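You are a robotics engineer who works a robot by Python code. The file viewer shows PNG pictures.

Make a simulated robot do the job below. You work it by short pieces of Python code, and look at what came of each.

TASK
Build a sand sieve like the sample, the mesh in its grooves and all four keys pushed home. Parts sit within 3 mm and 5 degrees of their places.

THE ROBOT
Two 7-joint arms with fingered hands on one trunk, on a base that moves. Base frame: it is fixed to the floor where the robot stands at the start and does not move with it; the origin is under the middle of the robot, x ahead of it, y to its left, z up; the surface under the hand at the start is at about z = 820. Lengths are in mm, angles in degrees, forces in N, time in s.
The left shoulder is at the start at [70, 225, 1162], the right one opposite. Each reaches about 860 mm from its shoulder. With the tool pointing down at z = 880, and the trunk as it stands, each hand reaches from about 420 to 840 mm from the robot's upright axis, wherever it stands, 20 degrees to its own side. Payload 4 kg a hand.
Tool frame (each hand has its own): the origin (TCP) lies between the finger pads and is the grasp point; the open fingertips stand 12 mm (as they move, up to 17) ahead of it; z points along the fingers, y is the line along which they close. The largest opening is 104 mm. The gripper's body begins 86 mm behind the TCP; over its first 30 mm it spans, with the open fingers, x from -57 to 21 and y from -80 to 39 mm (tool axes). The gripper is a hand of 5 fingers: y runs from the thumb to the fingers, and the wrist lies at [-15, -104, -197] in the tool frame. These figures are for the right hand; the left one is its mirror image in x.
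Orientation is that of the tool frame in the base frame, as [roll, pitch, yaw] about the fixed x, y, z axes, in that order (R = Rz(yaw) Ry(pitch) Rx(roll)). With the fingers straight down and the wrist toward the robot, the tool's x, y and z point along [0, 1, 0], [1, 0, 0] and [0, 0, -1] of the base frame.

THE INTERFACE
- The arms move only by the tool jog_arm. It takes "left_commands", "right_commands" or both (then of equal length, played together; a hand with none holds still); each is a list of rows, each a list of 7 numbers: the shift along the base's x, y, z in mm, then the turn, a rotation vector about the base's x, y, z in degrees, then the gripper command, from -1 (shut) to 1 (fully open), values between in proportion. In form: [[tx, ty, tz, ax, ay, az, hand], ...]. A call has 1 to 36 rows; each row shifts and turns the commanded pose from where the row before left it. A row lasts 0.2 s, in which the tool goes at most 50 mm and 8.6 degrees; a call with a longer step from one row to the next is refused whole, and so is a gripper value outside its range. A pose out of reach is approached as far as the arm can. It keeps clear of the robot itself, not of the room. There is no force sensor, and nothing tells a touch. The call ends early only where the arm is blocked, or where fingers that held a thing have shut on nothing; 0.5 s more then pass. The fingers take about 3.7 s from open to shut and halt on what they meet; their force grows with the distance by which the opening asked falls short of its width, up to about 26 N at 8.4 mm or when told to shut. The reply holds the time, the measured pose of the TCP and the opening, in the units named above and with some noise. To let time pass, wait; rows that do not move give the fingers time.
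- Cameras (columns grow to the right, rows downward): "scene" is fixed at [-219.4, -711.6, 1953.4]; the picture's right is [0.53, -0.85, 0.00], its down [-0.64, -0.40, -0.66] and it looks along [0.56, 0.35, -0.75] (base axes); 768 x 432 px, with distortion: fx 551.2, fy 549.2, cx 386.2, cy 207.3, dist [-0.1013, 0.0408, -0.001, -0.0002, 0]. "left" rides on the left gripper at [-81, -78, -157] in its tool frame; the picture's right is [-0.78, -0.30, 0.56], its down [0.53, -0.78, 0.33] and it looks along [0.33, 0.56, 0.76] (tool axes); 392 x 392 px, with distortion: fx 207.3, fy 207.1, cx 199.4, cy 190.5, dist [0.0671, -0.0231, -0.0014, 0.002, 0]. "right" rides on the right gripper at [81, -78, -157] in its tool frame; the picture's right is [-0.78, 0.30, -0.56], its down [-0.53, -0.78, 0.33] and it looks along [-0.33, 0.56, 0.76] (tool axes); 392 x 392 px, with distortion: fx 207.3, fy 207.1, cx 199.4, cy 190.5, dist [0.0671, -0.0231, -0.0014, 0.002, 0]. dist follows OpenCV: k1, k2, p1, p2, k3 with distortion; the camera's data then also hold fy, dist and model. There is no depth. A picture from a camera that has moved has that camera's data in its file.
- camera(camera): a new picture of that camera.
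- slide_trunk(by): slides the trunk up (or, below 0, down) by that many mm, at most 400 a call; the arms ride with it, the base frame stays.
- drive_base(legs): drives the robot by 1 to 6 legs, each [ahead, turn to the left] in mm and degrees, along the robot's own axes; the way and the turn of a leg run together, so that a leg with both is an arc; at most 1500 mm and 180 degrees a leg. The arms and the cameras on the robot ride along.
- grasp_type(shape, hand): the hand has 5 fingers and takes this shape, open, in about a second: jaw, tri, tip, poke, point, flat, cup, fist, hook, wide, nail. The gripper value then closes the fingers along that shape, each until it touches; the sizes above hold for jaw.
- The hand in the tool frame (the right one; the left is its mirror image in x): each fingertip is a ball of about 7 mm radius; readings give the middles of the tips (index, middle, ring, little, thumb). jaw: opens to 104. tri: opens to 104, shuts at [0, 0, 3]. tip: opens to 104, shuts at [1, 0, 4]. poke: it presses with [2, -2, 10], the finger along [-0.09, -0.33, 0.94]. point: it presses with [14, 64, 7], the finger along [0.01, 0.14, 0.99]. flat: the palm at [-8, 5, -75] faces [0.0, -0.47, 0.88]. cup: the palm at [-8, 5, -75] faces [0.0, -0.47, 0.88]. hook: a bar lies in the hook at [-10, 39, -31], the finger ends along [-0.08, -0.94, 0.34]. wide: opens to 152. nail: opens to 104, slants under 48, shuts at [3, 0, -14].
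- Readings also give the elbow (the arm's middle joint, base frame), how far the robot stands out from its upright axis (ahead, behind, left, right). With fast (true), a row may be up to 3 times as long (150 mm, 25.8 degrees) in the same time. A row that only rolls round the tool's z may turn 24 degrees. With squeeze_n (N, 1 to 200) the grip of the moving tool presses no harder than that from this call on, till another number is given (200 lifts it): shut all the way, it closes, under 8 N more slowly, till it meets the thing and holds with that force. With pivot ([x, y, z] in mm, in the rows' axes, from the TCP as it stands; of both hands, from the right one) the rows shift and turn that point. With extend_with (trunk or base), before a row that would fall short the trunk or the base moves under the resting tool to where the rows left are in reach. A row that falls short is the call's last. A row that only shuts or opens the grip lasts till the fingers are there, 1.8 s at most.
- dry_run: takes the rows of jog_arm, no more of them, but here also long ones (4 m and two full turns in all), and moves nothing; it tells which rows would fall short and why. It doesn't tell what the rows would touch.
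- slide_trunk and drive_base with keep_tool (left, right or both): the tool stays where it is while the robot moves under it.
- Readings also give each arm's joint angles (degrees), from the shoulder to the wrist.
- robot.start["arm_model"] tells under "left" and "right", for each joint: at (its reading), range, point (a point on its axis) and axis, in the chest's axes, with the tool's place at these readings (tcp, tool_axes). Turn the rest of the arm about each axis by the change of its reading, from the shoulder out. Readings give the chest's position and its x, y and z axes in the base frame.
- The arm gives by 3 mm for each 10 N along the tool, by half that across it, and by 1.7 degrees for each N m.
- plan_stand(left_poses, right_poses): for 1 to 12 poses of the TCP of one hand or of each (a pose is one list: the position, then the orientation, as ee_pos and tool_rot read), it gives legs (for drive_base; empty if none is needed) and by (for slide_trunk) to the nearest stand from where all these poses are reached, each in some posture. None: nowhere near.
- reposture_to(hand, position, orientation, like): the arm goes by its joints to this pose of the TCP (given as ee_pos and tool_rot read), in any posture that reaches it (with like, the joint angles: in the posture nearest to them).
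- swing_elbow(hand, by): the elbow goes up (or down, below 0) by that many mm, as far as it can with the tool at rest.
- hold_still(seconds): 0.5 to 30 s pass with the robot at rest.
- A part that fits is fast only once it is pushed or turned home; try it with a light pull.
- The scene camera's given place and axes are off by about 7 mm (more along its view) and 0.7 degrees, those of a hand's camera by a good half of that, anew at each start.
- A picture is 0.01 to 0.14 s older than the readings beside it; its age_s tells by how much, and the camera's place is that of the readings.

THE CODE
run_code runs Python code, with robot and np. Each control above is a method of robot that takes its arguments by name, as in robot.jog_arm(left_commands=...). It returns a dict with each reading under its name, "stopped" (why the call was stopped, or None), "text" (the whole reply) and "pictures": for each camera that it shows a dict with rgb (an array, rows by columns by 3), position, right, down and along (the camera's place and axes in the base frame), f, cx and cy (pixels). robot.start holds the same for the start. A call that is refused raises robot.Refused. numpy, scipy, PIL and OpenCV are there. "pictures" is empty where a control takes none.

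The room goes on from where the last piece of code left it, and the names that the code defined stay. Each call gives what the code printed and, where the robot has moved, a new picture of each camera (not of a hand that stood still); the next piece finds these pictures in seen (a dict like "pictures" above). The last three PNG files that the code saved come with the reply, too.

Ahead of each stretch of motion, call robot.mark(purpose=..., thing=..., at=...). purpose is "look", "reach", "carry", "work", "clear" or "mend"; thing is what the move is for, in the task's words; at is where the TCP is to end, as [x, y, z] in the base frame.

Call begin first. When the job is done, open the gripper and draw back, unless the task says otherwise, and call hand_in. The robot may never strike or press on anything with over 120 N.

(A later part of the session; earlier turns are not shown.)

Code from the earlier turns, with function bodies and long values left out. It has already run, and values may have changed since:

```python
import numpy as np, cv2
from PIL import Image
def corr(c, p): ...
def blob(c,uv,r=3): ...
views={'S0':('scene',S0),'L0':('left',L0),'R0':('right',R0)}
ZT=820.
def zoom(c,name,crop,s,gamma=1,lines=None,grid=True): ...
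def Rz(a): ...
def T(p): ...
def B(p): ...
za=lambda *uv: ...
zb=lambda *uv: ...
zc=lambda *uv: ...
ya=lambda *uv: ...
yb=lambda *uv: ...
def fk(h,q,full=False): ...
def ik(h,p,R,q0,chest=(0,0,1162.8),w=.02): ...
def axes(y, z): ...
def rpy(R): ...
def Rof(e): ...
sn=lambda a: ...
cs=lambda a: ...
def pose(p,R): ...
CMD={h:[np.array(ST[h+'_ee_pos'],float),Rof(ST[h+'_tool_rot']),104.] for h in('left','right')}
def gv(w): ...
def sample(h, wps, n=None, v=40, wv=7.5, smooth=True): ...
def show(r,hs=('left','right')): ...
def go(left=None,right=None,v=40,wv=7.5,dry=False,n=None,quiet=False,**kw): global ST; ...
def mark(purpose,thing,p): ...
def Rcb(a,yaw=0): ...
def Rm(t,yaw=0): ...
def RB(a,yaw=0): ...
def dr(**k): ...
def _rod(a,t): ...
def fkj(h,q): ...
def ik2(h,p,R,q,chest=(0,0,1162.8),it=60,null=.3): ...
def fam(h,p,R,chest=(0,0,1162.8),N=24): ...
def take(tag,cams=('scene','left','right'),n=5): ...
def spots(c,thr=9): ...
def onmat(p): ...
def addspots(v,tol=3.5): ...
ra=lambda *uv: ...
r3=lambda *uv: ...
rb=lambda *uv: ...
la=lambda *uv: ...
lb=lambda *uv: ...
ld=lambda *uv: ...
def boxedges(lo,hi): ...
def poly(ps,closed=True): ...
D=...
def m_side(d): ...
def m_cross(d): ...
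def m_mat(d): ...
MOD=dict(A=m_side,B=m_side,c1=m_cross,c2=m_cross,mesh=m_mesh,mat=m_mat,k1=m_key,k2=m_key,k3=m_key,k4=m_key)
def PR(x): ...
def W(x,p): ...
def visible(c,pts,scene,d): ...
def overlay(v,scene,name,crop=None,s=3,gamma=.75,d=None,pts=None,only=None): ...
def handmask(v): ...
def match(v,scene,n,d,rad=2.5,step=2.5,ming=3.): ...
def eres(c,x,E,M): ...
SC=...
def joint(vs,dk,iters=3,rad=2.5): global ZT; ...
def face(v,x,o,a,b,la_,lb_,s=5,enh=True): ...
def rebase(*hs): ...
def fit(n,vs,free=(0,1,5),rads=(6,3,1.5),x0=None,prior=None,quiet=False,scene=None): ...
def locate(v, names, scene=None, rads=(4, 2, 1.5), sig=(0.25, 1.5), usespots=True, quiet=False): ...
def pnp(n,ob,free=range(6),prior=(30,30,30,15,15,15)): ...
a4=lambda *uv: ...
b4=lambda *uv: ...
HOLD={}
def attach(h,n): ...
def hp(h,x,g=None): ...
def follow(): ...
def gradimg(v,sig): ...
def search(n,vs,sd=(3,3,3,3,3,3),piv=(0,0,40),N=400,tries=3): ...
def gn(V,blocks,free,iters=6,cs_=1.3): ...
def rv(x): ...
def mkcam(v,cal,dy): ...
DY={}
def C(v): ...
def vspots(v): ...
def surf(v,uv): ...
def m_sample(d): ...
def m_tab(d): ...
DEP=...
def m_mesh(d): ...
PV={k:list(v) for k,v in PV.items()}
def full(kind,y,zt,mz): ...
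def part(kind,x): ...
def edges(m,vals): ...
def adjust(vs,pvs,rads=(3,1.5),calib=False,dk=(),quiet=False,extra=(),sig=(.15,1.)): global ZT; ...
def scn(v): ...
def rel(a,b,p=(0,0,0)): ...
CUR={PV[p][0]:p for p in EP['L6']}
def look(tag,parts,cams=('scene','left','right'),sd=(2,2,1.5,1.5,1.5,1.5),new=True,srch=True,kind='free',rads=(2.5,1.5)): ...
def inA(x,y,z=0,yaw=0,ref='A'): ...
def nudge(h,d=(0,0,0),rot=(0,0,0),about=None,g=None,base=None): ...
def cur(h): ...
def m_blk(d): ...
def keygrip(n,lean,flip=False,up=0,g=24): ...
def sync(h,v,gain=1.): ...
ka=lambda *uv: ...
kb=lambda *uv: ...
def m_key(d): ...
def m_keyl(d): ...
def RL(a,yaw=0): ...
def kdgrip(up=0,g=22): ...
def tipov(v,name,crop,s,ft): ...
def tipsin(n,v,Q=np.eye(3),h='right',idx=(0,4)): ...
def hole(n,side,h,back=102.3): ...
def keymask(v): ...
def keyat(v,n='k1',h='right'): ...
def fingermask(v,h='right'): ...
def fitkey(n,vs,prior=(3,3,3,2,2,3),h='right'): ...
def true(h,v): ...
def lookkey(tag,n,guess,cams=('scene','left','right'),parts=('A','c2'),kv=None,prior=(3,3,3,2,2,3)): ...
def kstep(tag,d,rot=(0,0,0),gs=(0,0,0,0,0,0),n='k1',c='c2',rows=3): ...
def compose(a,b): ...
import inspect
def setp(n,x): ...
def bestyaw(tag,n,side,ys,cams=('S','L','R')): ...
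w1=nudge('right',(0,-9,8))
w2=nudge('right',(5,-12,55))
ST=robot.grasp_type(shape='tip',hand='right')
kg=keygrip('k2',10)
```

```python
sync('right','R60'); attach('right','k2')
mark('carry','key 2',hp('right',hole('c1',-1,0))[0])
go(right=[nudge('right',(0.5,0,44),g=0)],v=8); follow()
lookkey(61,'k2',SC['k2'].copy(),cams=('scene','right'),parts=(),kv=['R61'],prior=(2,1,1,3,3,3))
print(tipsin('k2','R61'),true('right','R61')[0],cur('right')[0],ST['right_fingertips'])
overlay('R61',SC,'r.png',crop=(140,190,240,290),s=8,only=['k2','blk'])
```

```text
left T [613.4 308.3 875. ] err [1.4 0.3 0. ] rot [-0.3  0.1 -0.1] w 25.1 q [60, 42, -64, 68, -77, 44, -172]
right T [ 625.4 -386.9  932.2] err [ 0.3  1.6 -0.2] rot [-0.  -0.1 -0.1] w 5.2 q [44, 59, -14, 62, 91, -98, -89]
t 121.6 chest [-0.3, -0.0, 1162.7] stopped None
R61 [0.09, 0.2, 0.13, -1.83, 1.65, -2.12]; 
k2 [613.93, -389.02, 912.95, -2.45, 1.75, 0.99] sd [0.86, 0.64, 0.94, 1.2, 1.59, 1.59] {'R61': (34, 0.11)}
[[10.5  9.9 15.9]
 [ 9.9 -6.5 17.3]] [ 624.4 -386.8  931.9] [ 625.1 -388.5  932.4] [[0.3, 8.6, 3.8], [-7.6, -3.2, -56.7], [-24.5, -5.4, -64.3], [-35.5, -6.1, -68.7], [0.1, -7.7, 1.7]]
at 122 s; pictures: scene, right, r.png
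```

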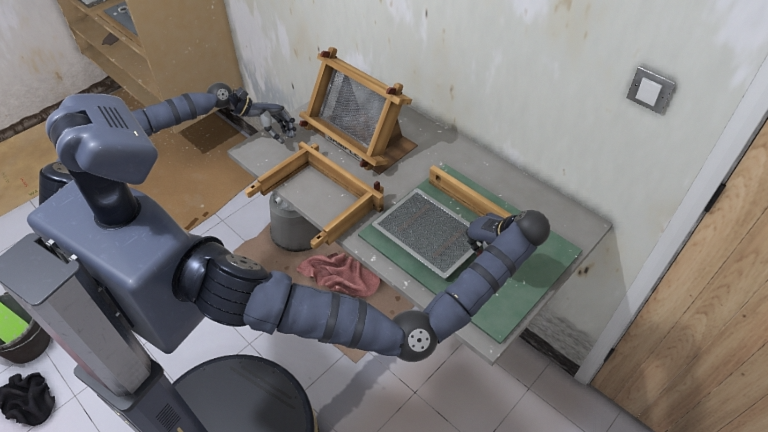

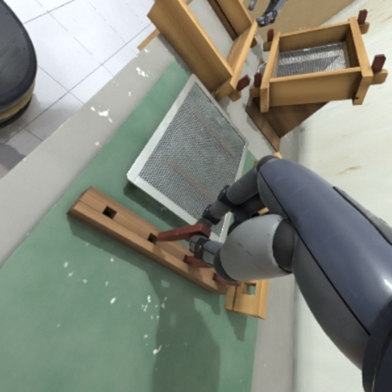

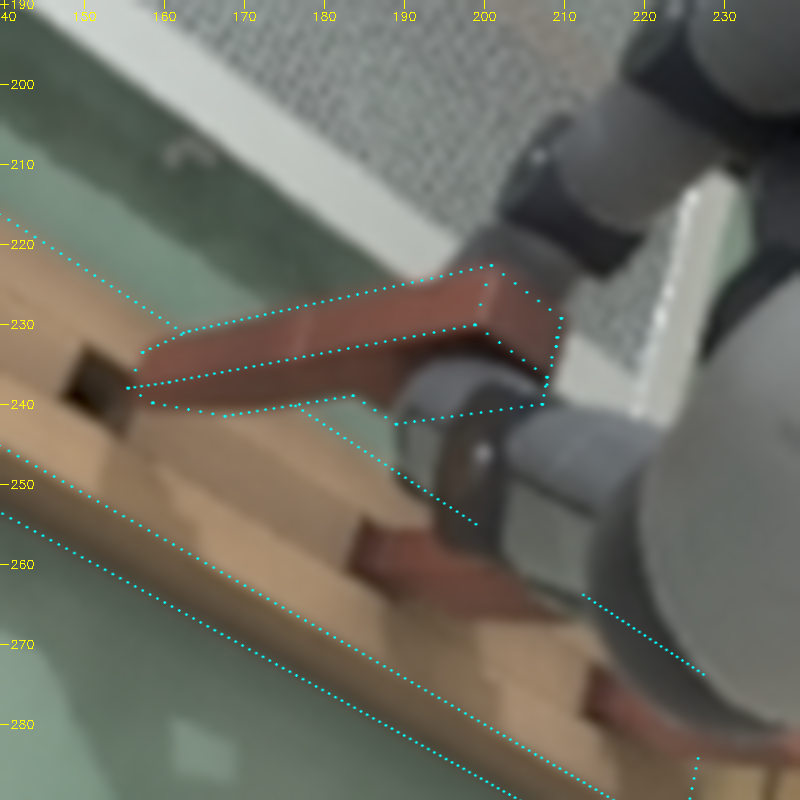

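```python
sync('right','R61'); attach('right','k2')
t=hp('right',hole('c1',-1,56,back=103.5),0)
wp=[([615,-300,965],None,0),([610,100,968],t[1],0),(t[0]+[-3,-25,12],t[1],0),t]
dr(right=wp)
go(right=wp,v=36); follow()
take(62); DY['L62']=DY['L57'].copy()
CUR.pop('k2'); kx=SC['k2'].copy(); look(62,['A','c1'],new=False,srch=False,kind='tab'); SC['k2']=kx
print(true('right','R62')[0],cur('right')[0],kx)
zoom(C('R62'),'r.png',(120,180,240,300),7,.8); zoom(C('L62'),'l.png',(225,120,325,220),8,.8)
```

```text
every row is in reach
left T [613.5 308.  875.1] err [1.5 0.  0.1] rot [-0.3  0.1 -0.1] w 25.1 q [60, 42, -64, 68, -77, 44, -172]
right T [643.2 219.  947.4] err [ 1.9 -5.  -1.8] rot [-0.1 -0.1 -0.3] w 3.4 q [69, -2, -47, 54, 60, -70, -41]
t 125.8 chest [-0.2, -0.3, 1162.2] stopped None
L62 [-0.03, 0.07, -0.05, -0.35, -3.12, 0.06]; R62 [0.04, 0.03, 0.09, -1.34, 2.86, 0.94]; 
A_62 [624.19, 95.03, 824.11, 0.0, 0.0, 1.18] sd [0.11, 0.15, 0.05] [('S62', 51, 0.18), ('L62', 94, 0.15), ('R62', 70, 0.1)]
c1_62 [527.82, 222.81, 824.11, 0.0, 0.0, 179.96] sd [0.19, 0.1, 0.06] [('S62', 69, 0.22), ('L62', 117, 0.15), ('R62', 103, 0.19)]
[641.7 220.6 948.4] [641.3 224.  949.2] [631.4 222.9 929.8   0.    0.   -0.2]
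at 126 s; pictures: scene, right, r.png, l.png
```

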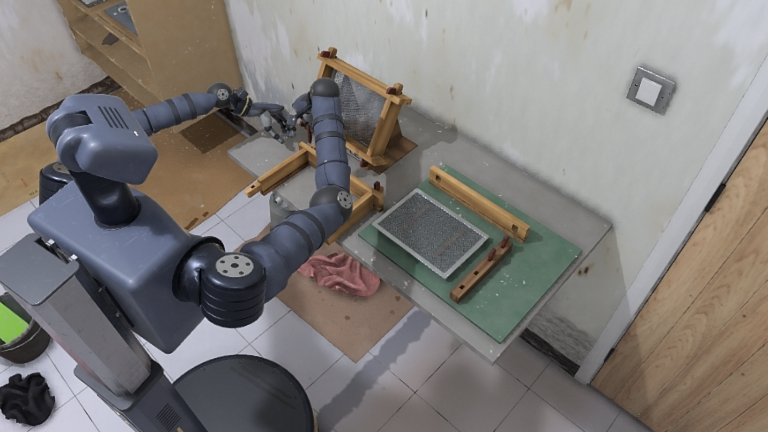

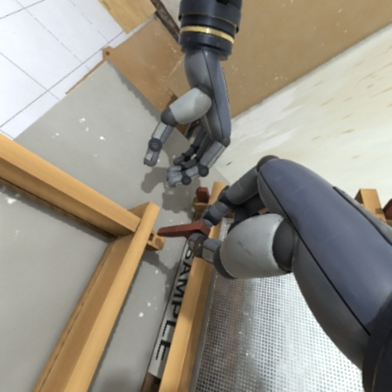

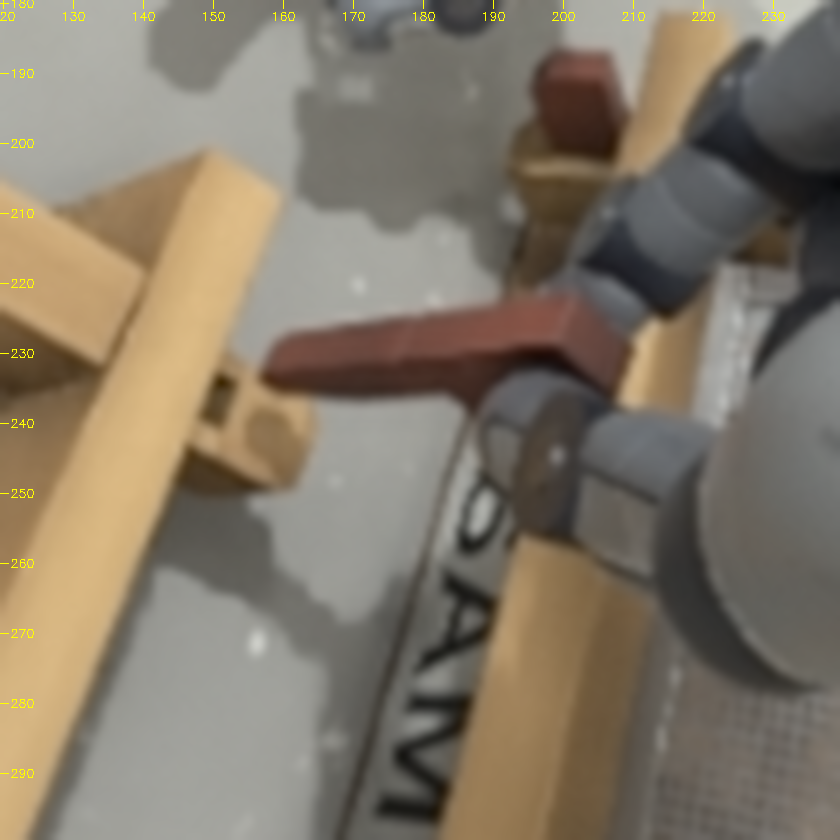

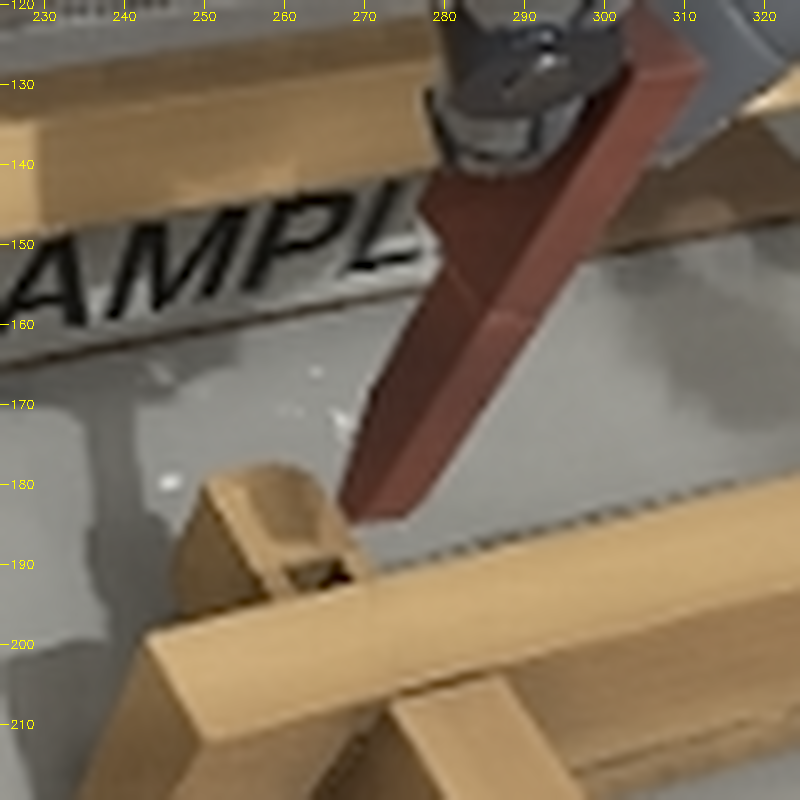

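```python
pnp('k2',[('R62',(0,3.6,29.4),(201,221.7)),('R62',(0,-3.6,29.4),(199,228.7)),('R62',(1,-3.6,-36),(156.7,233)),('L62',(0,3.6,29.4),(303.7,128)),('L62',(0,-3.6,29.4),(312.5,127.5)),('L62',(1,3.6,-36),(268.3,185)),('L62',(1,-3.6,-36),(275.5,184))])
fitkey('k2',['L62','R62']); PV['k2_62']=['k2','free',SC['k2'].copy()]; CUR['k2']='k2_62'
print(rel('c1','k2',(3.1,0,-36)),tipsin('k2','R62'),ST['right_fingertips'])
overlay('R62',SC,'r.png',crop=(120,190,220,270),s=9,only=['k2','A','c1']); overlay('L62',SC,'l.png',crop=(225,120,325,220),s=8,only=['k2','A','c1'])
```

```text
pnp k2 [631.69, 222.8, 928.85, 3.33, 1.34, -3.16] [0.8, -0.2, 0.1, -0.0, -0.6, 0.7, 0.4, 0.1, 0.0, 0.1, -0.0, 0.1, -0.7, 0.3]
k2 [631.35, 222.72, 928.69, 3.47, 1.44, -4.56] sd [0.09, 0.1, 0.46, 0.36, 0.4, 1.02] {'L62': (49, 0.1), 'R62': (30, 0.11)}
(array([-105.9,   -2. ,   68.6]), array([  3.5,   1.4, 175.5])) [[ 9.2  7.7 15.1]
 [10.4 -7.8 17. ]] [[1.4, 8.0, 4.5], [-7.6, -3.2, -56.7], [-25.3, -5.4, -64.4], [-35.5, -6.1, -68.7], [0.7, -7.6, 3.1]]
at 126 s; pictures: r.png, l.png
```

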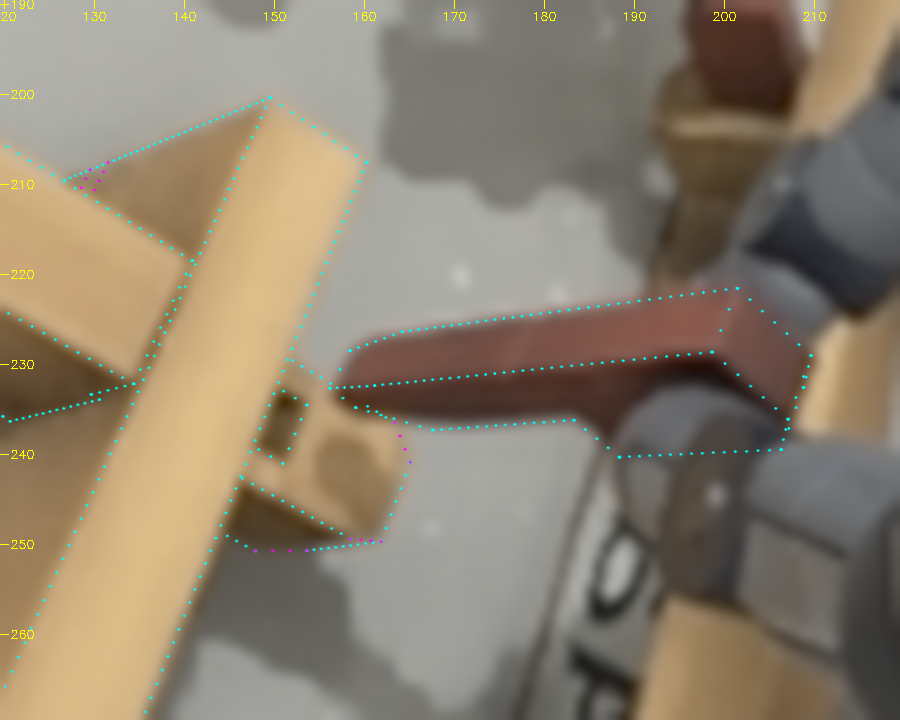

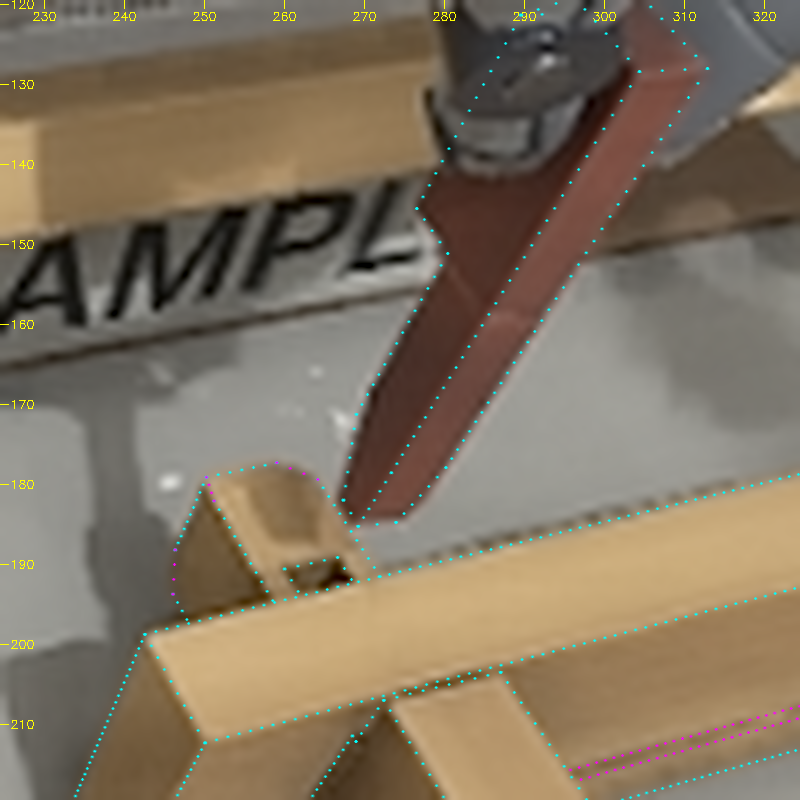

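```python
import io,contextlib
def klook(tag,n,c,side,parts,prev,kind='tab'):
    follow(); kx=SC[n].copy(); take(tag)
    for k in 'LR': DY[k+str(tag)]=DY[k+str(prev)].copy()
    CUR.pop(n,None)
    with contextlib.redirect_stdout(io.StringIO()) as f: look(tag,list(parts),new=False,srch=False,kind=kind)
    SC[n]=kx; vs=['L%d'%tag,'R%d'%tag]
    with contextlib.redirect_stdout(io.StringIO()): fitkey(n,vs)
    fitkey(n,vs); PV[n+'_%d'%tag]=[n,'free',SC[n].copy()]; CUR[n]=n+'_%d'%tag
    if 'right' in HOLD: attach('right',n)
    a,b=rel(c,n,(3.1,0,-36)); print('tip',a.round(2).tolist(),b,'origin',rel(c,n)[0],c,SC[c].round(2).tolist(),tipsin(n,'R%d'%tag).round(1).tolist(),'true',true('right','R%d'%tag)[0].round(2).tolist(),'cmd',cur('right')[0].round(2).tolist())
attach('right','k2')
go(right=[hp('right',hole('c1',-1,39.5,back=103),0)],n=4,quiet=True)
klook(63,'k2','c1',-1,['A','c1'],62)
overlay('R63',SC,'r.png',crop=(120,190,220,270),s=9,only=['k2','A','c1']); overlay('L63',SC,'l.png',crop=(225,120,325,220),s=8,only=['k2','A','c1'])
```

```text
k2 [630.68, 224.47, 914.6, -1.61, 0.48, 0.94] sd [0.1, 0.09, 0.75, 0.41, 0.44, 1.14] {'L63': (37, 0.08), 'R63': (32, 0.12)}
tip [-105.79, -0.69, 54.48] [  -1.6    0.5 -179. ] origin [-103.    -1.7   90.5] c1 [527.7, 222.85, 824.11, 0.0, 0.0, 179.98] [[9.2, 7.9, 15.0], [10.0, -8.0, 17.4]] true [640.6, 225.07, 934.17] cmd [640.1, 226.04, 933.85]
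at 127 s; pictures: scene, right, r.png, l.png
```

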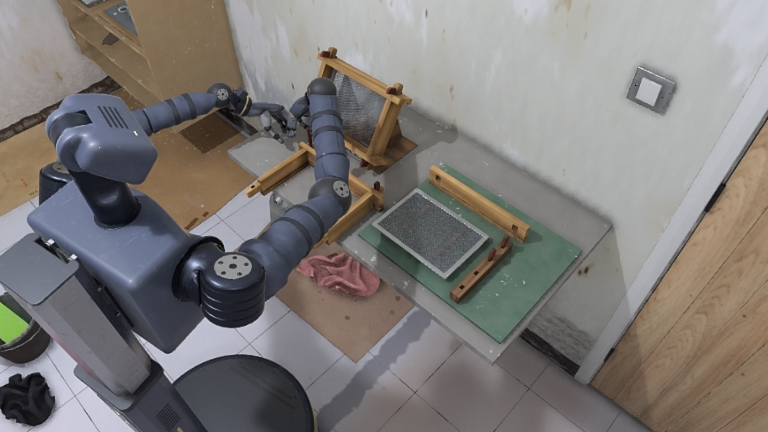

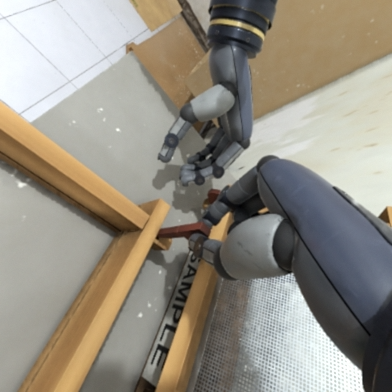

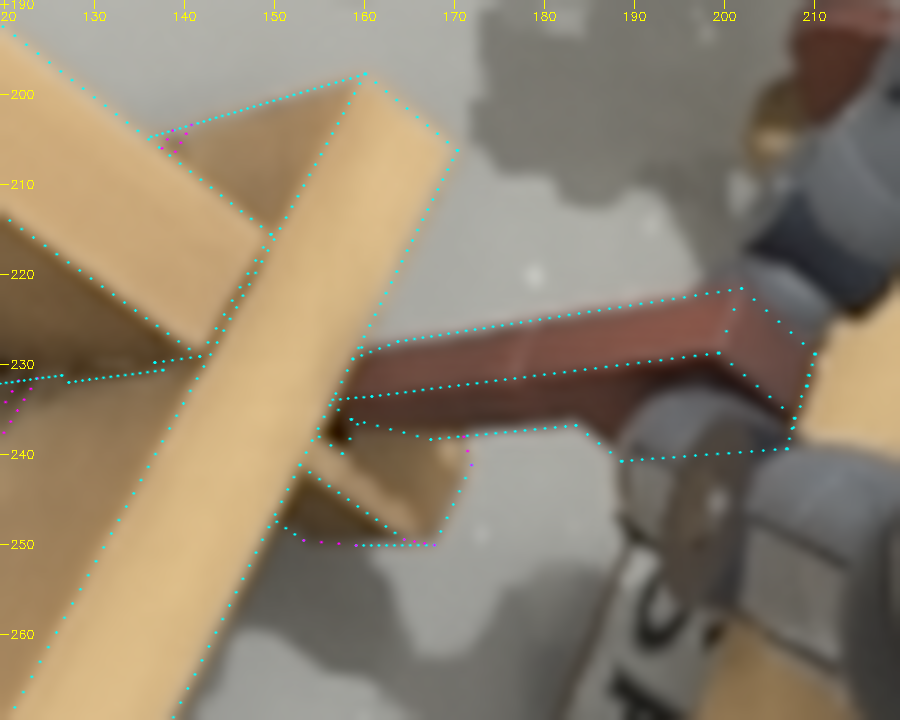

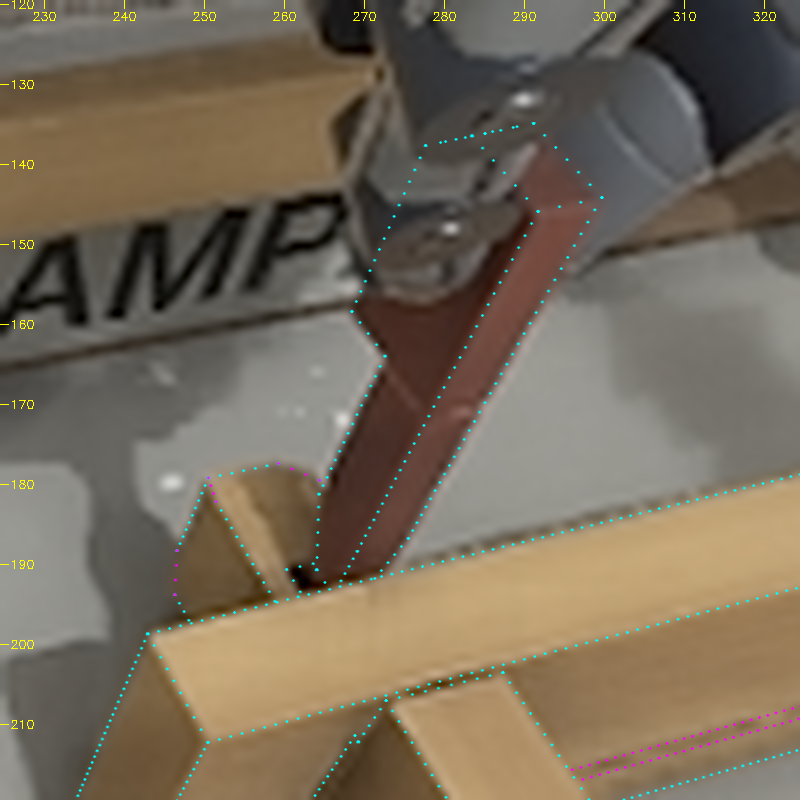

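```python
go(right=[nudge('right',(0,-1.0,-3.6),g=0)],n=2,quiet=True)
klook(64,'k2','c1',-1,['A','c1'],63)
```

```text
k2 [630.44, 223.27, 911.74, -1.4, 0.1, 0.99] sd [0.09, 0.09, 0.71, 0.39, 0.38, 1.1] {'L64': (38, 0.08), 'R64': (32, 0.11)}
tip [-105.75, 0.35, 51.63] [  -1.4    0.1 -179. ] origin [-102.7   -0.5   87.6] c1 [527.74, 222.85, 824.11, 0.0, 0.0, 179.97] [[9.4, 8.0, 14.7], [10.2, -7.9, 17.1]] true [640.44, 223.93, 931.06] cmd [640.1, 225.04, 930.25]
at 128 s; pictures: scene, right
```

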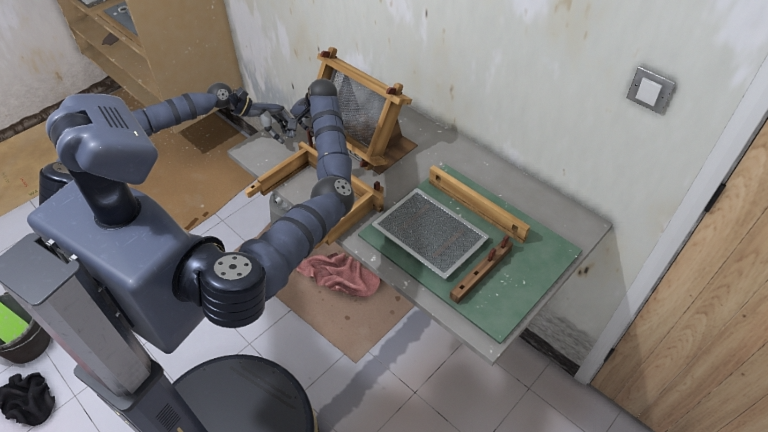

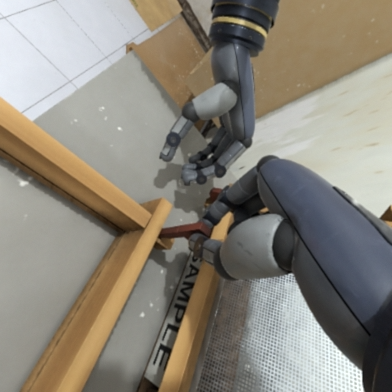

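```python
mark('work','key 2 into its hole',hp('right',hole('c1',-1,0))[0])
go(right=[nudge('right',(0,0.4,-1),g=0),nudge('right',(0,0.4,-5.5),g=0)],n=3,quiet=True)
klook(65,'k2','c1',-1,['A','c1'],64)
```

```text
k2 [627.32, 224.44, 900.0, -5.06, 2.48, 5.03] sd [0.19, 0.19, 0.75, 0.75, 0.67, 1.67] {'L65': (28, 0.07), 'R65': (19, 0.23)}
tip [-101.47, 1.37, 39.93] [  -5.1    2.5 -175. ] origin [-99.6  -1.7  75.9] c1 [527.67, 222.8, 824.11, 0.0, 0.0, 179.99] [[12.9, 6.1, 23.5], [14.2, -12.1, 24.5]] true [640.73, 224.89, 926.19] cmd [640.1, 225.44, 924.75]
at 129 s; pictures: scene, right
```

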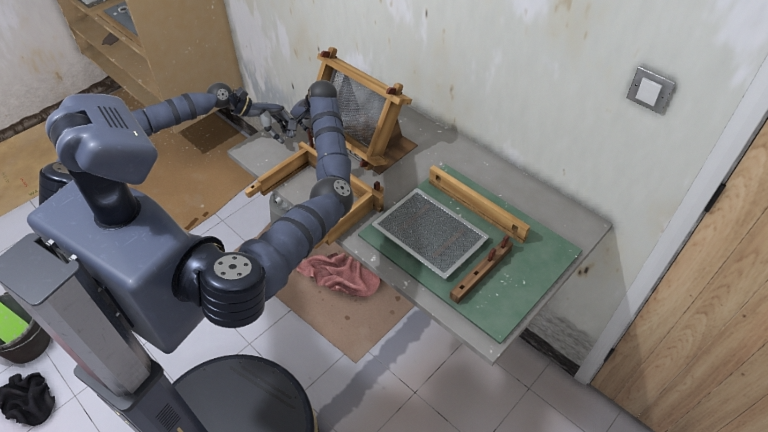

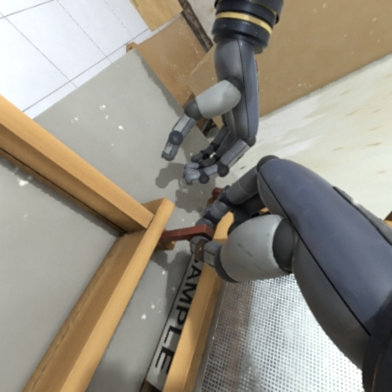

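```python
def pair(a,b,name,crop,s,gamma=.75):
    zoom(C(a),'_a.png',crop,s,gamma); zoom(C(b),'_b.png',crop,s,gamma)
    im=np.concatenate([np.array(Image.open('_a.png')),np.array(Image.open('_b.png'))],0 if crop[2]-crop[0]>crop[3]-crop[1] else 1)
    import os; os.remove('_a.png'); os.remove('_b.png'); Image.fromarray(im).save(name)
pair('R64','R65','r.png',(130,210,230,260),10); pair('L64','L65','l.png',(240,130,315,210),9)
print(ST['right_fingertips'],views['R64'][1]['st']['right_fingertips'])
```

```text
[[0.7, 9.0, 3.6], [-7.6, -3.2, -56.7], [-25.3, -5.4, -64.4], [-35.5, -6.1, -68.7], [-1.8, -9.0, 2.0]] [[1.4, 8.0, 4.5], [-7.6, -3.2, -56.7], [-25.3, -5.4, -64.4], [-35.5, -6.1, -68.7], [0.5, -7.9, 2.2]]
at 129 s; pictures: r.png, l.png
```

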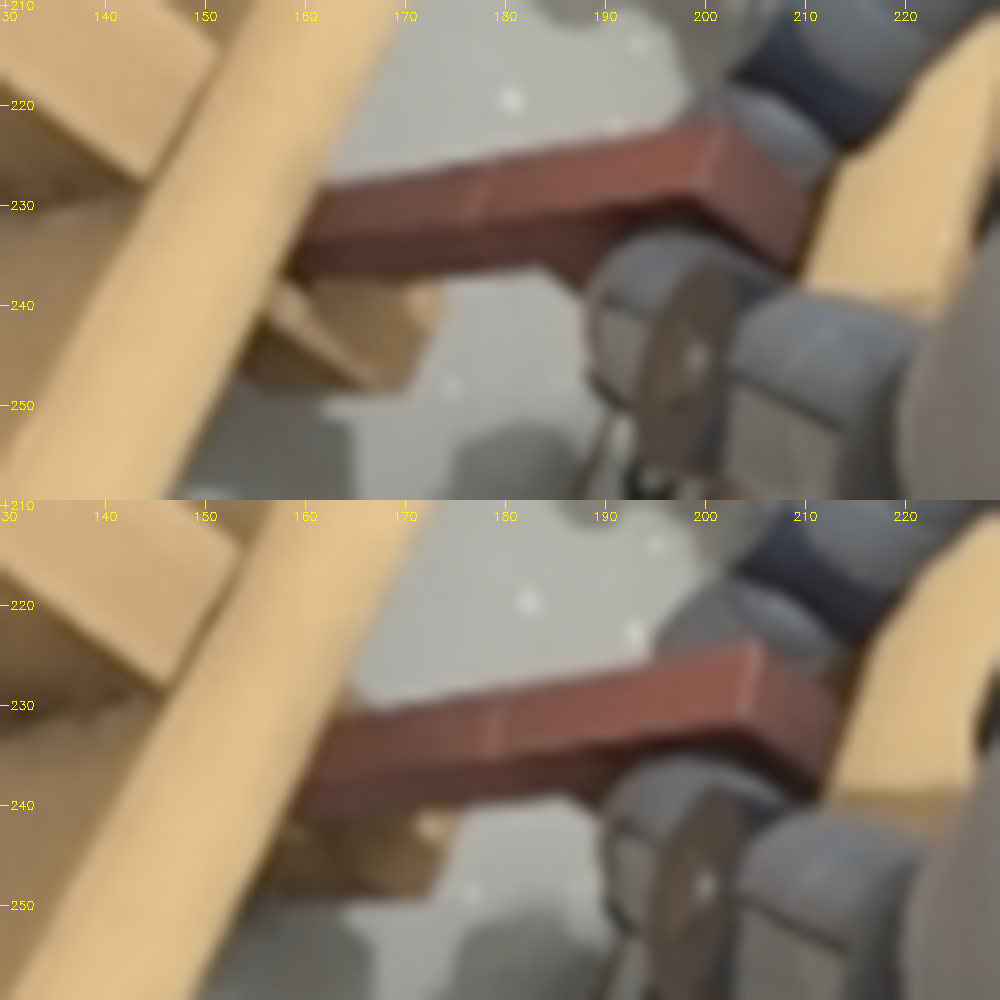

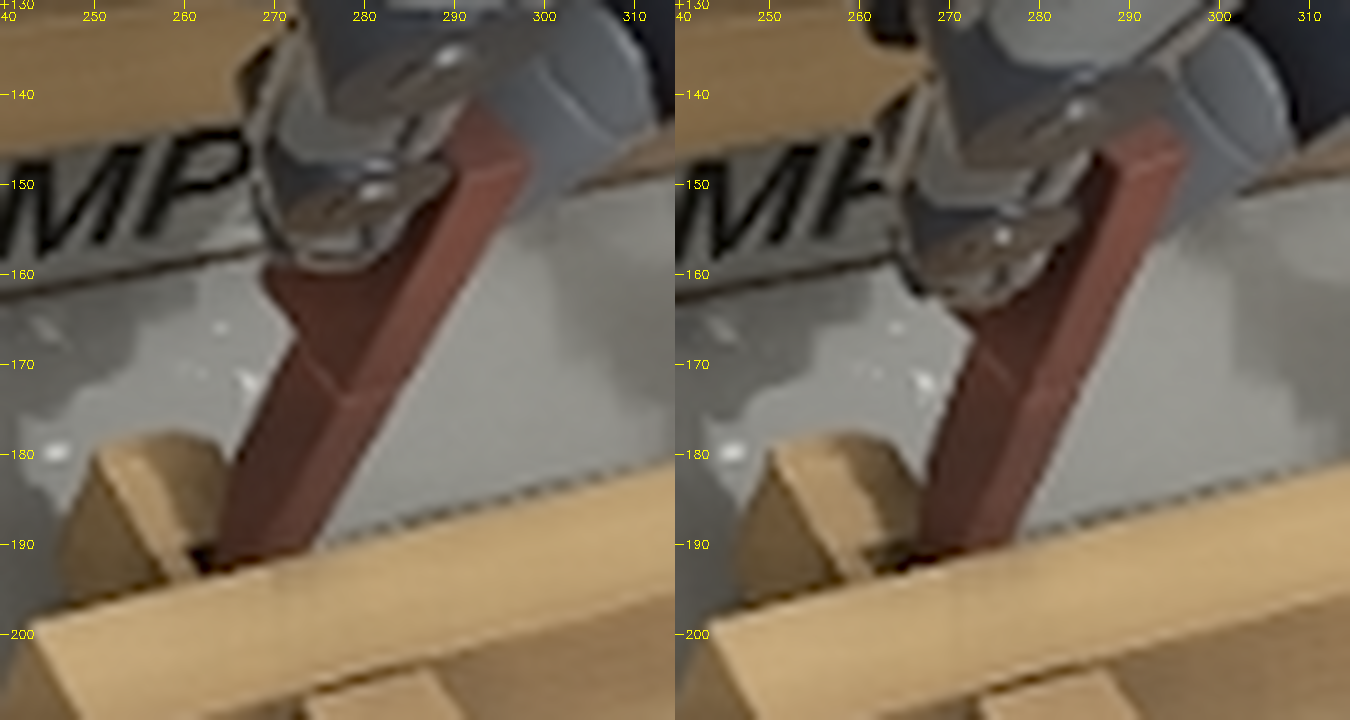

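```python
SC['k2']=PV['k2_64'][2].copy()
pnp('k2',[('R65',(0,3.6,29.4),(205.3,224)),('R65',(0,-3.6,29.4),(203.7,231.7)),('R65',(0,-3.6,0),(178,235.5)),('R65',(0,3.6,0),(179.5,229)),('L65',(0,3.6,29.4),(288.5,148.7)),('L65',(0,-3.6,29.4),(296,147)),('L65',(0,3.6,0),(277.8,173)),('L65',(0,-3.6,0),(284.5,172))])
fitkey('k2',['L65','R65']); setp('k2',SC['k2'])
print(rel('c1','k2',(3.1,0,-36)),tipsin('k2','R65'))
overlay('R65',SC,'r.png',crop=(120,190,220,270),s=9,only=['k2','A','c1']); overlay('L65',SC,'l.png',crop=(225,120,325,220),s=8,only=['k2','A','c1'])
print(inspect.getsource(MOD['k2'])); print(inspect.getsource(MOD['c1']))
```

```text
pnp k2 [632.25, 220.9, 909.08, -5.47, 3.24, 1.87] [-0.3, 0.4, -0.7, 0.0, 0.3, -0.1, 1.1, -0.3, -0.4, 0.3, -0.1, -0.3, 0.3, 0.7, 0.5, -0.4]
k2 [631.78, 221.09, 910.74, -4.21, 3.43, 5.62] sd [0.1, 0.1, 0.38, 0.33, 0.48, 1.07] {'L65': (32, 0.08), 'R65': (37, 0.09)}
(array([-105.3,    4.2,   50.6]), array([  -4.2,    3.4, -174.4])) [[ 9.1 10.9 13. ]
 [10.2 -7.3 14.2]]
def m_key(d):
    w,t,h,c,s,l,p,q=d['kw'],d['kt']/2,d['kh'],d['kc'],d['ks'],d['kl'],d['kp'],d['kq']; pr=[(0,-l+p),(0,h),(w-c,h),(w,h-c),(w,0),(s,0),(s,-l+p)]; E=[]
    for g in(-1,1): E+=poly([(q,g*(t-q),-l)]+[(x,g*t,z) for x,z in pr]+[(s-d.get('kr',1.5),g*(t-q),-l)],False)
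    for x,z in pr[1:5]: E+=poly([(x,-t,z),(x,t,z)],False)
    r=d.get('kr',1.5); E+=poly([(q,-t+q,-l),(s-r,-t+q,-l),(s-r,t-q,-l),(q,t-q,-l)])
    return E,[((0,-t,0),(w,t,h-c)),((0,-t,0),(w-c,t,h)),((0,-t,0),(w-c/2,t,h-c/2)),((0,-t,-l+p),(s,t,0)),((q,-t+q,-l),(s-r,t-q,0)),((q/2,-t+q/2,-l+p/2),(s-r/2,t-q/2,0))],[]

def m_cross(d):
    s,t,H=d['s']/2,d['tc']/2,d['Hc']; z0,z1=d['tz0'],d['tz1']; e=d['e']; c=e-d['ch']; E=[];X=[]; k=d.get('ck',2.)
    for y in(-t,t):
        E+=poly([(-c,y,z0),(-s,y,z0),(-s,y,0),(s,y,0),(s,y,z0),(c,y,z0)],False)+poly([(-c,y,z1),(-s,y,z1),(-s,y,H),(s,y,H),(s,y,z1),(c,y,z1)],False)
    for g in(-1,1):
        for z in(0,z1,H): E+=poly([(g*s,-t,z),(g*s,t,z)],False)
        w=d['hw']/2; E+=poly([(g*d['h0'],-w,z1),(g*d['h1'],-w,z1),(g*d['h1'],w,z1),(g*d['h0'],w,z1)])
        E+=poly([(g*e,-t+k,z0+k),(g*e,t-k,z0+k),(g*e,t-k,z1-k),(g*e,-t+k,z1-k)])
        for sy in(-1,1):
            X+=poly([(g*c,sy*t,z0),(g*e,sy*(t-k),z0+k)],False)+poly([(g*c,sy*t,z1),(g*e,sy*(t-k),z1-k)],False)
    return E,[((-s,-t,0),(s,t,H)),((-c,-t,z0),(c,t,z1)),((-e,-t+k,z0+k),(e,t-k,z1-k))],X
at 129 s; pictures: r.png, l.png
```

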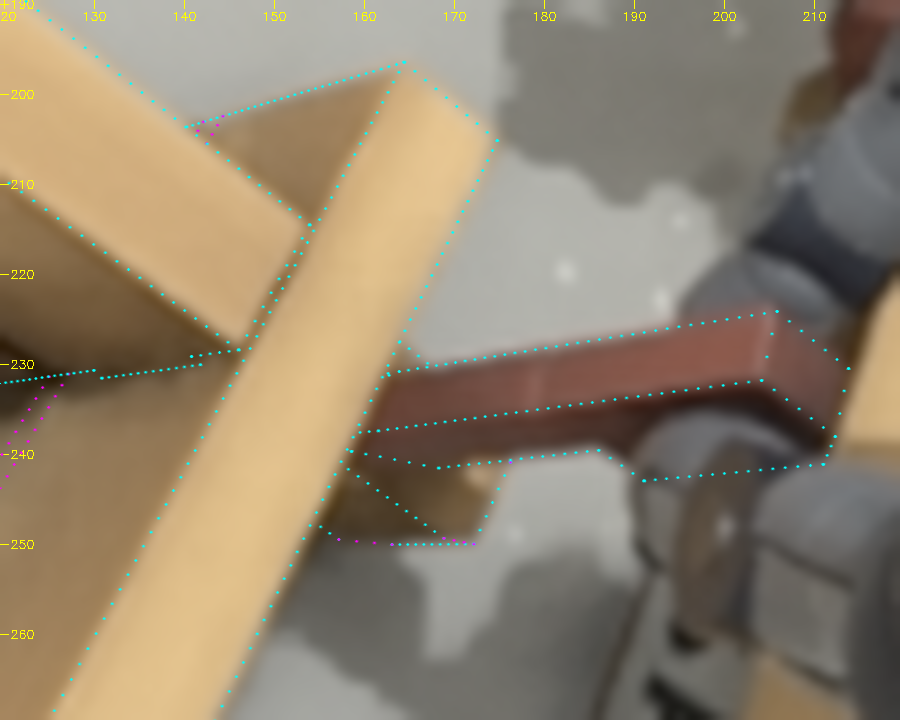

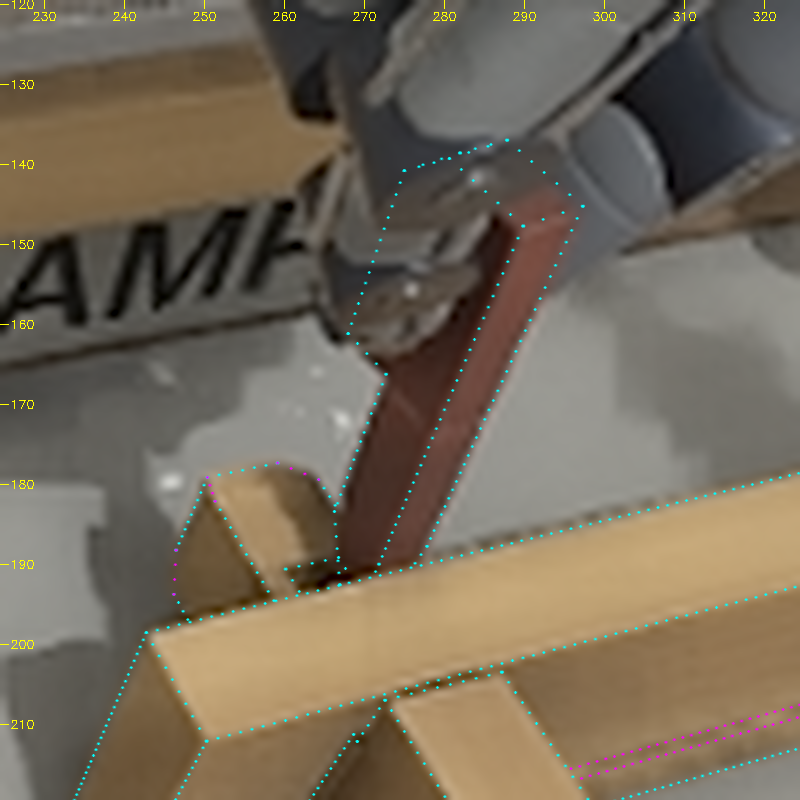

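```python
def m_key2(d):
    w,t,h,c,s,l,p,q,qb=d['kw'],d['kt']/2,d['kh'],d['kc'],d['ks'],d['kl'],d['kp'],d['kq'],d['kb']; pr=[(0,-l+p),(0,h),(w-c,h),(w,h-c),(w,0),(s,0),(s,-l+p)]; E=[]; r=d['kr']
    for g in(-1,1): E+=poly([(qb,g*(t-q),-l)]+[(x,g*t,z) for x,z in pr]+[(s-r,g*(t-q),-l)],False)
    for x,z in pr[1:5]: E+=poly([(x,-t,z),(x,t,z)],False)
    E+=poly([(qb,-t+q,-l),(s-r,-t+q,-l),(s-r,t-q,-l),(qb,t-q,-l)])
    return E,[((0,-t,0),(w,t,h-c)),((0,-t,0),(w-c,t,h)),((0,-t,0),(w-c/2,t,h-c/2)),((0,-t,-l+p),(s,t,0)),((qb,-t+q,-l),(s-r,t-q,0)),((qb/2,-t+q/2,-l+p/2),(s-r/2,t-q/2,0))],[]
x62=PV['k2_62'][2]
ims=[face('L62',x62,(0,10,-42),(0,-1,0),(0,0,1),20,78,12,False),face('R62',x62,(0,10,-42),(0,-1,0),(0,0,1),20,78,12,False),face('L62',x62,(-5,3.6,-42),(1,0,0),(0,0,1),26,78,12,False),face('R62',x62,(-5,-3.6,-42),(1,0,0),(0,0,1),26,78,12,False)]
for i,im in enumerate(ims):
    im[:]=((im/255.)**.6*255).astype(np.uint8)
    for xx in ((6.4,13.6) if i<2 else (5,14.6)): im[::6,int(xx*12)]=(0,255,255)
    for zz in (-36,-25,0,29.4): im[int((36-zz)*12),::6]=(0,255,255)
Image.fromarray(np.concatenate(ims,1)).save('k.png')
```

```text
at 129 s; pictures: k.png
```

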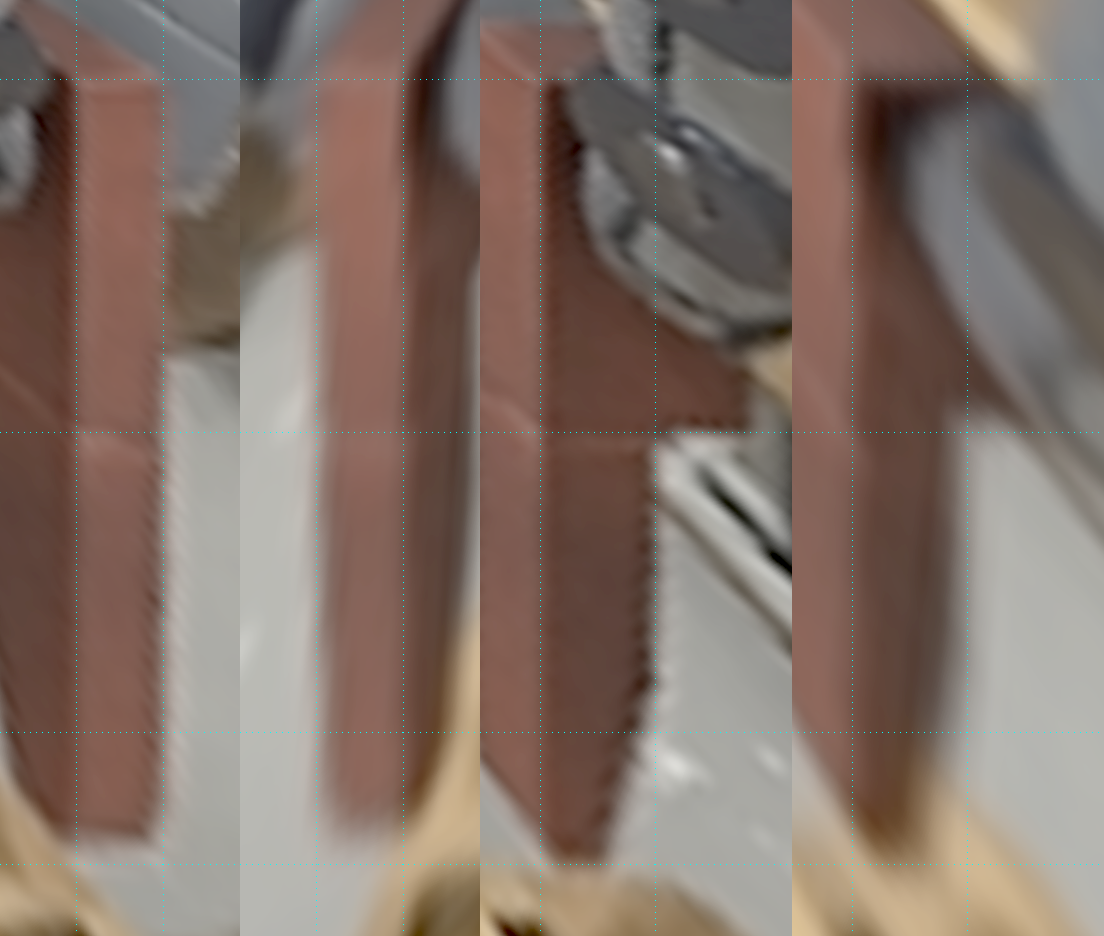

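```python
DEP[m_key2]=list(DEP[MOD['k2']])+['kb'] if 'kb' not in DEP[MOD['k2']] else DEP[MOD['k2']]
print(DEP[m_key2])
for k in ('kq','kp','kr','kb'):
    if k not in DEP[m_key2]: DEP[m_key2].append(k)
for n in ('k1','k2','k3','k4'): MOD[n]=m_key2
D.update(kq=0.,kb=1.2,kp=15.,kr=4.3,kt=7.1)
for tag in (62,63,64,65):
    SC.update(scn('L%d'%tag)); SC['k2']=PV['k2_%d'%tag][2].copy()
    fitkey('k2',['L%d'%tag,'R%d'%tag]); PV['k2_%d'%tag][2]=SC['k2'].copy(); print('   ',rel('c1','k2',(3.1,0,-36)),rel('c1','k2')[0],rel('c1','A',(8.06,128,55))[0])
SC.update(scn('L62')); SC['k2']=PV['k2_62'][2].copy()
overlay('R62',SC,'r.png',crop=(120,190,220,270),s=9,only=['k2','A','c1']); overlay('L62',SC,'l.png',crop=(225,120,325,220),s=8,only=['k2','A','c1'])
SC.update(scn('L65')); SC['k2']=PV['k2_65'][2].copy()
```

```text
['kw', 'kt', 'kh', 'kc', 'ks', 'kl', 'kp', 'kq', 'kr', 'kb']
k2 [631.35, 222.73, 928.69, 3.51, 1.58, -4.53] sd [0.1, 0.1, 0.42, 0.35, 0.4, 0.99] {'L62': (49, 0.15), 'R62': (30, 0.11)}
    (array([-105.8,   -2. ,   68.6]), array([  3.5,   1.6, 175.5])) [-103.5    0.   104.6] [-101.8   -0.4   55. ]
k2 [630.69, 224.48, 914.58, -1.44, 0.42, 0.77] sd [0.1, 0.1, 0.82, 0.42, 0.46, 1.21] {'L63': (37, 0.16), 'R63': (31, 0.11)}
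    (array([-105.8,   -0.8,   54.5]), array([  -1.4,    0.4, -179.2])) [-103.    -1.7   90.5] [-101.9   -0.3   55. ]
k2 [630.43, 223.27, 911.6, -1.29, 0.17, 1.0] sd [0.09, 0.1, 0.79, 0.41, 0.41, 1.15] {'L64': (37, 0.1), 'R64': (31, 0.12)}
    (array([-105.7,    0.3,   51.5]), array([  -1.3,    0.2, -179. ])) [-102.7   -0.5   87.5] [-101.9   -0.4   55. ]
k2 [631.77, 221.08, 910.56, -4.26, 3.67, 5.88] sd [0.11, 0.1, 0.45, 0.37, 0.52, 1.09] {'L65': (32, 0.14), 'R65': (36, 0.08)}
    (array([-105.2,    4.3,   50.4]), array([  -4.3,    3.7, -174.1])) [-104.1    1.7   86.5] [-102.    -0.3   55. ]
at 129 s; pictures: r.png, l.png
```

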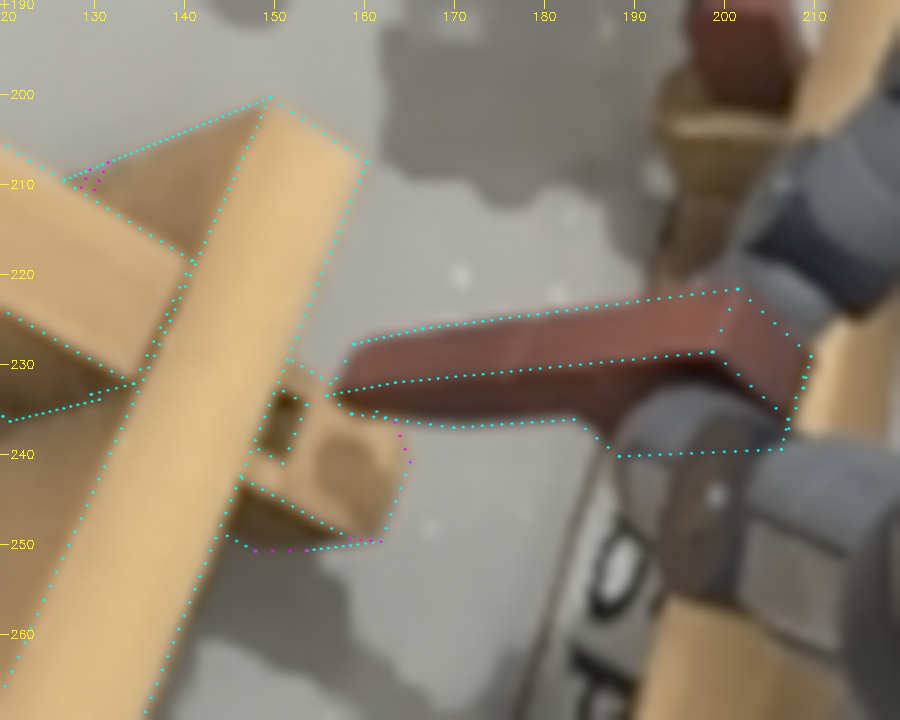

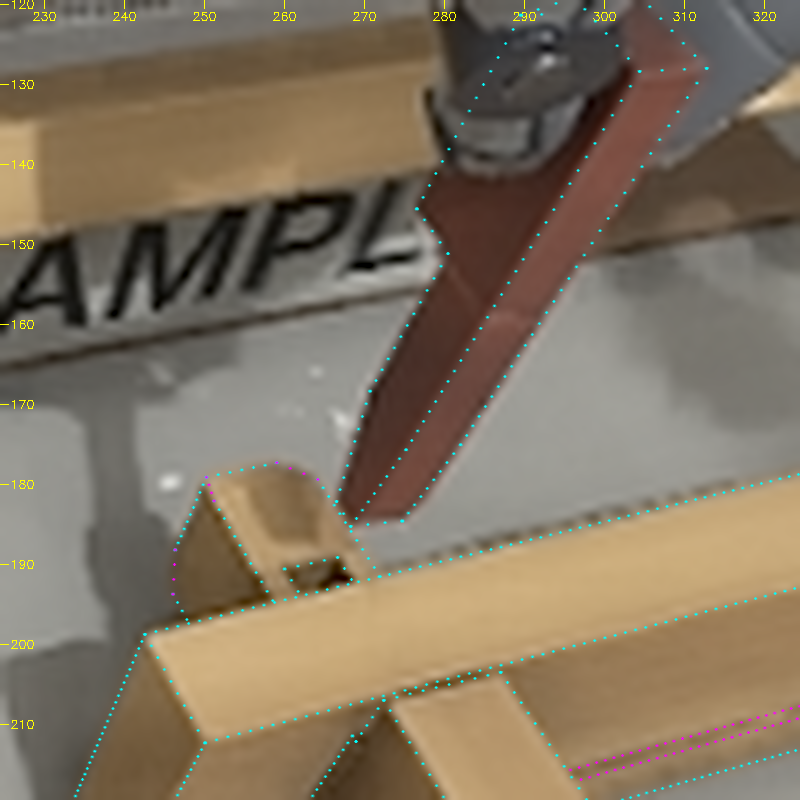

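```python
attach('right','k2')
def ktip(n): return SC[n][:3]+PR(SC[n])@[3.1,0,-36]
go(right=[nudge('right',(-.3,2.6,-.2),rot=(0,-1.5,-3),about=ktip('k2'),g=0)],n=3,quiet=True)
klook(66,'k2','c1',-1,['A','c1'],65); print(ST['right_fingertips'])
overlay('R66',SC,'r.png',crop=(120,190,220,270),s=9,only=['k2','A','c1']); overlay('L66',SC,'l.png',crop=(225,120,325,220),s=8,only=['k2','A','c1'])
```

```text
k2 [630.1, 222.19, 910.46, -5.45, 1.11, 1.93] sd [0.11, 0.1, 0.37, 0.35, 0.54, 1.1] {'L66': (31, 0.12), 'R66': (32, 0.12)}
tip [-104.84, 3.93, 50.46] [  -5.5    1.1 -178. ] origin [-102.3    0.6   86.3] c1 [527.78, 222.82, 824.11, 0.0, 0.0, 179.97] [[9.1, 11.5, 13.5], [8.8, -6.2, 14.5]] true [638.79, 226.26, 926.48] cmd [638.84, 227.69, 924.73]
[[0.7, 9.0, 3.6], [-7.6, -3.2, -56.7], [-25.3, -5.4, -64.4], [-35.5, -6.1, -68.7], [-0.2, -8.5, 1.5]]
at 130 s; pictures: scene, r.png, l.png
```

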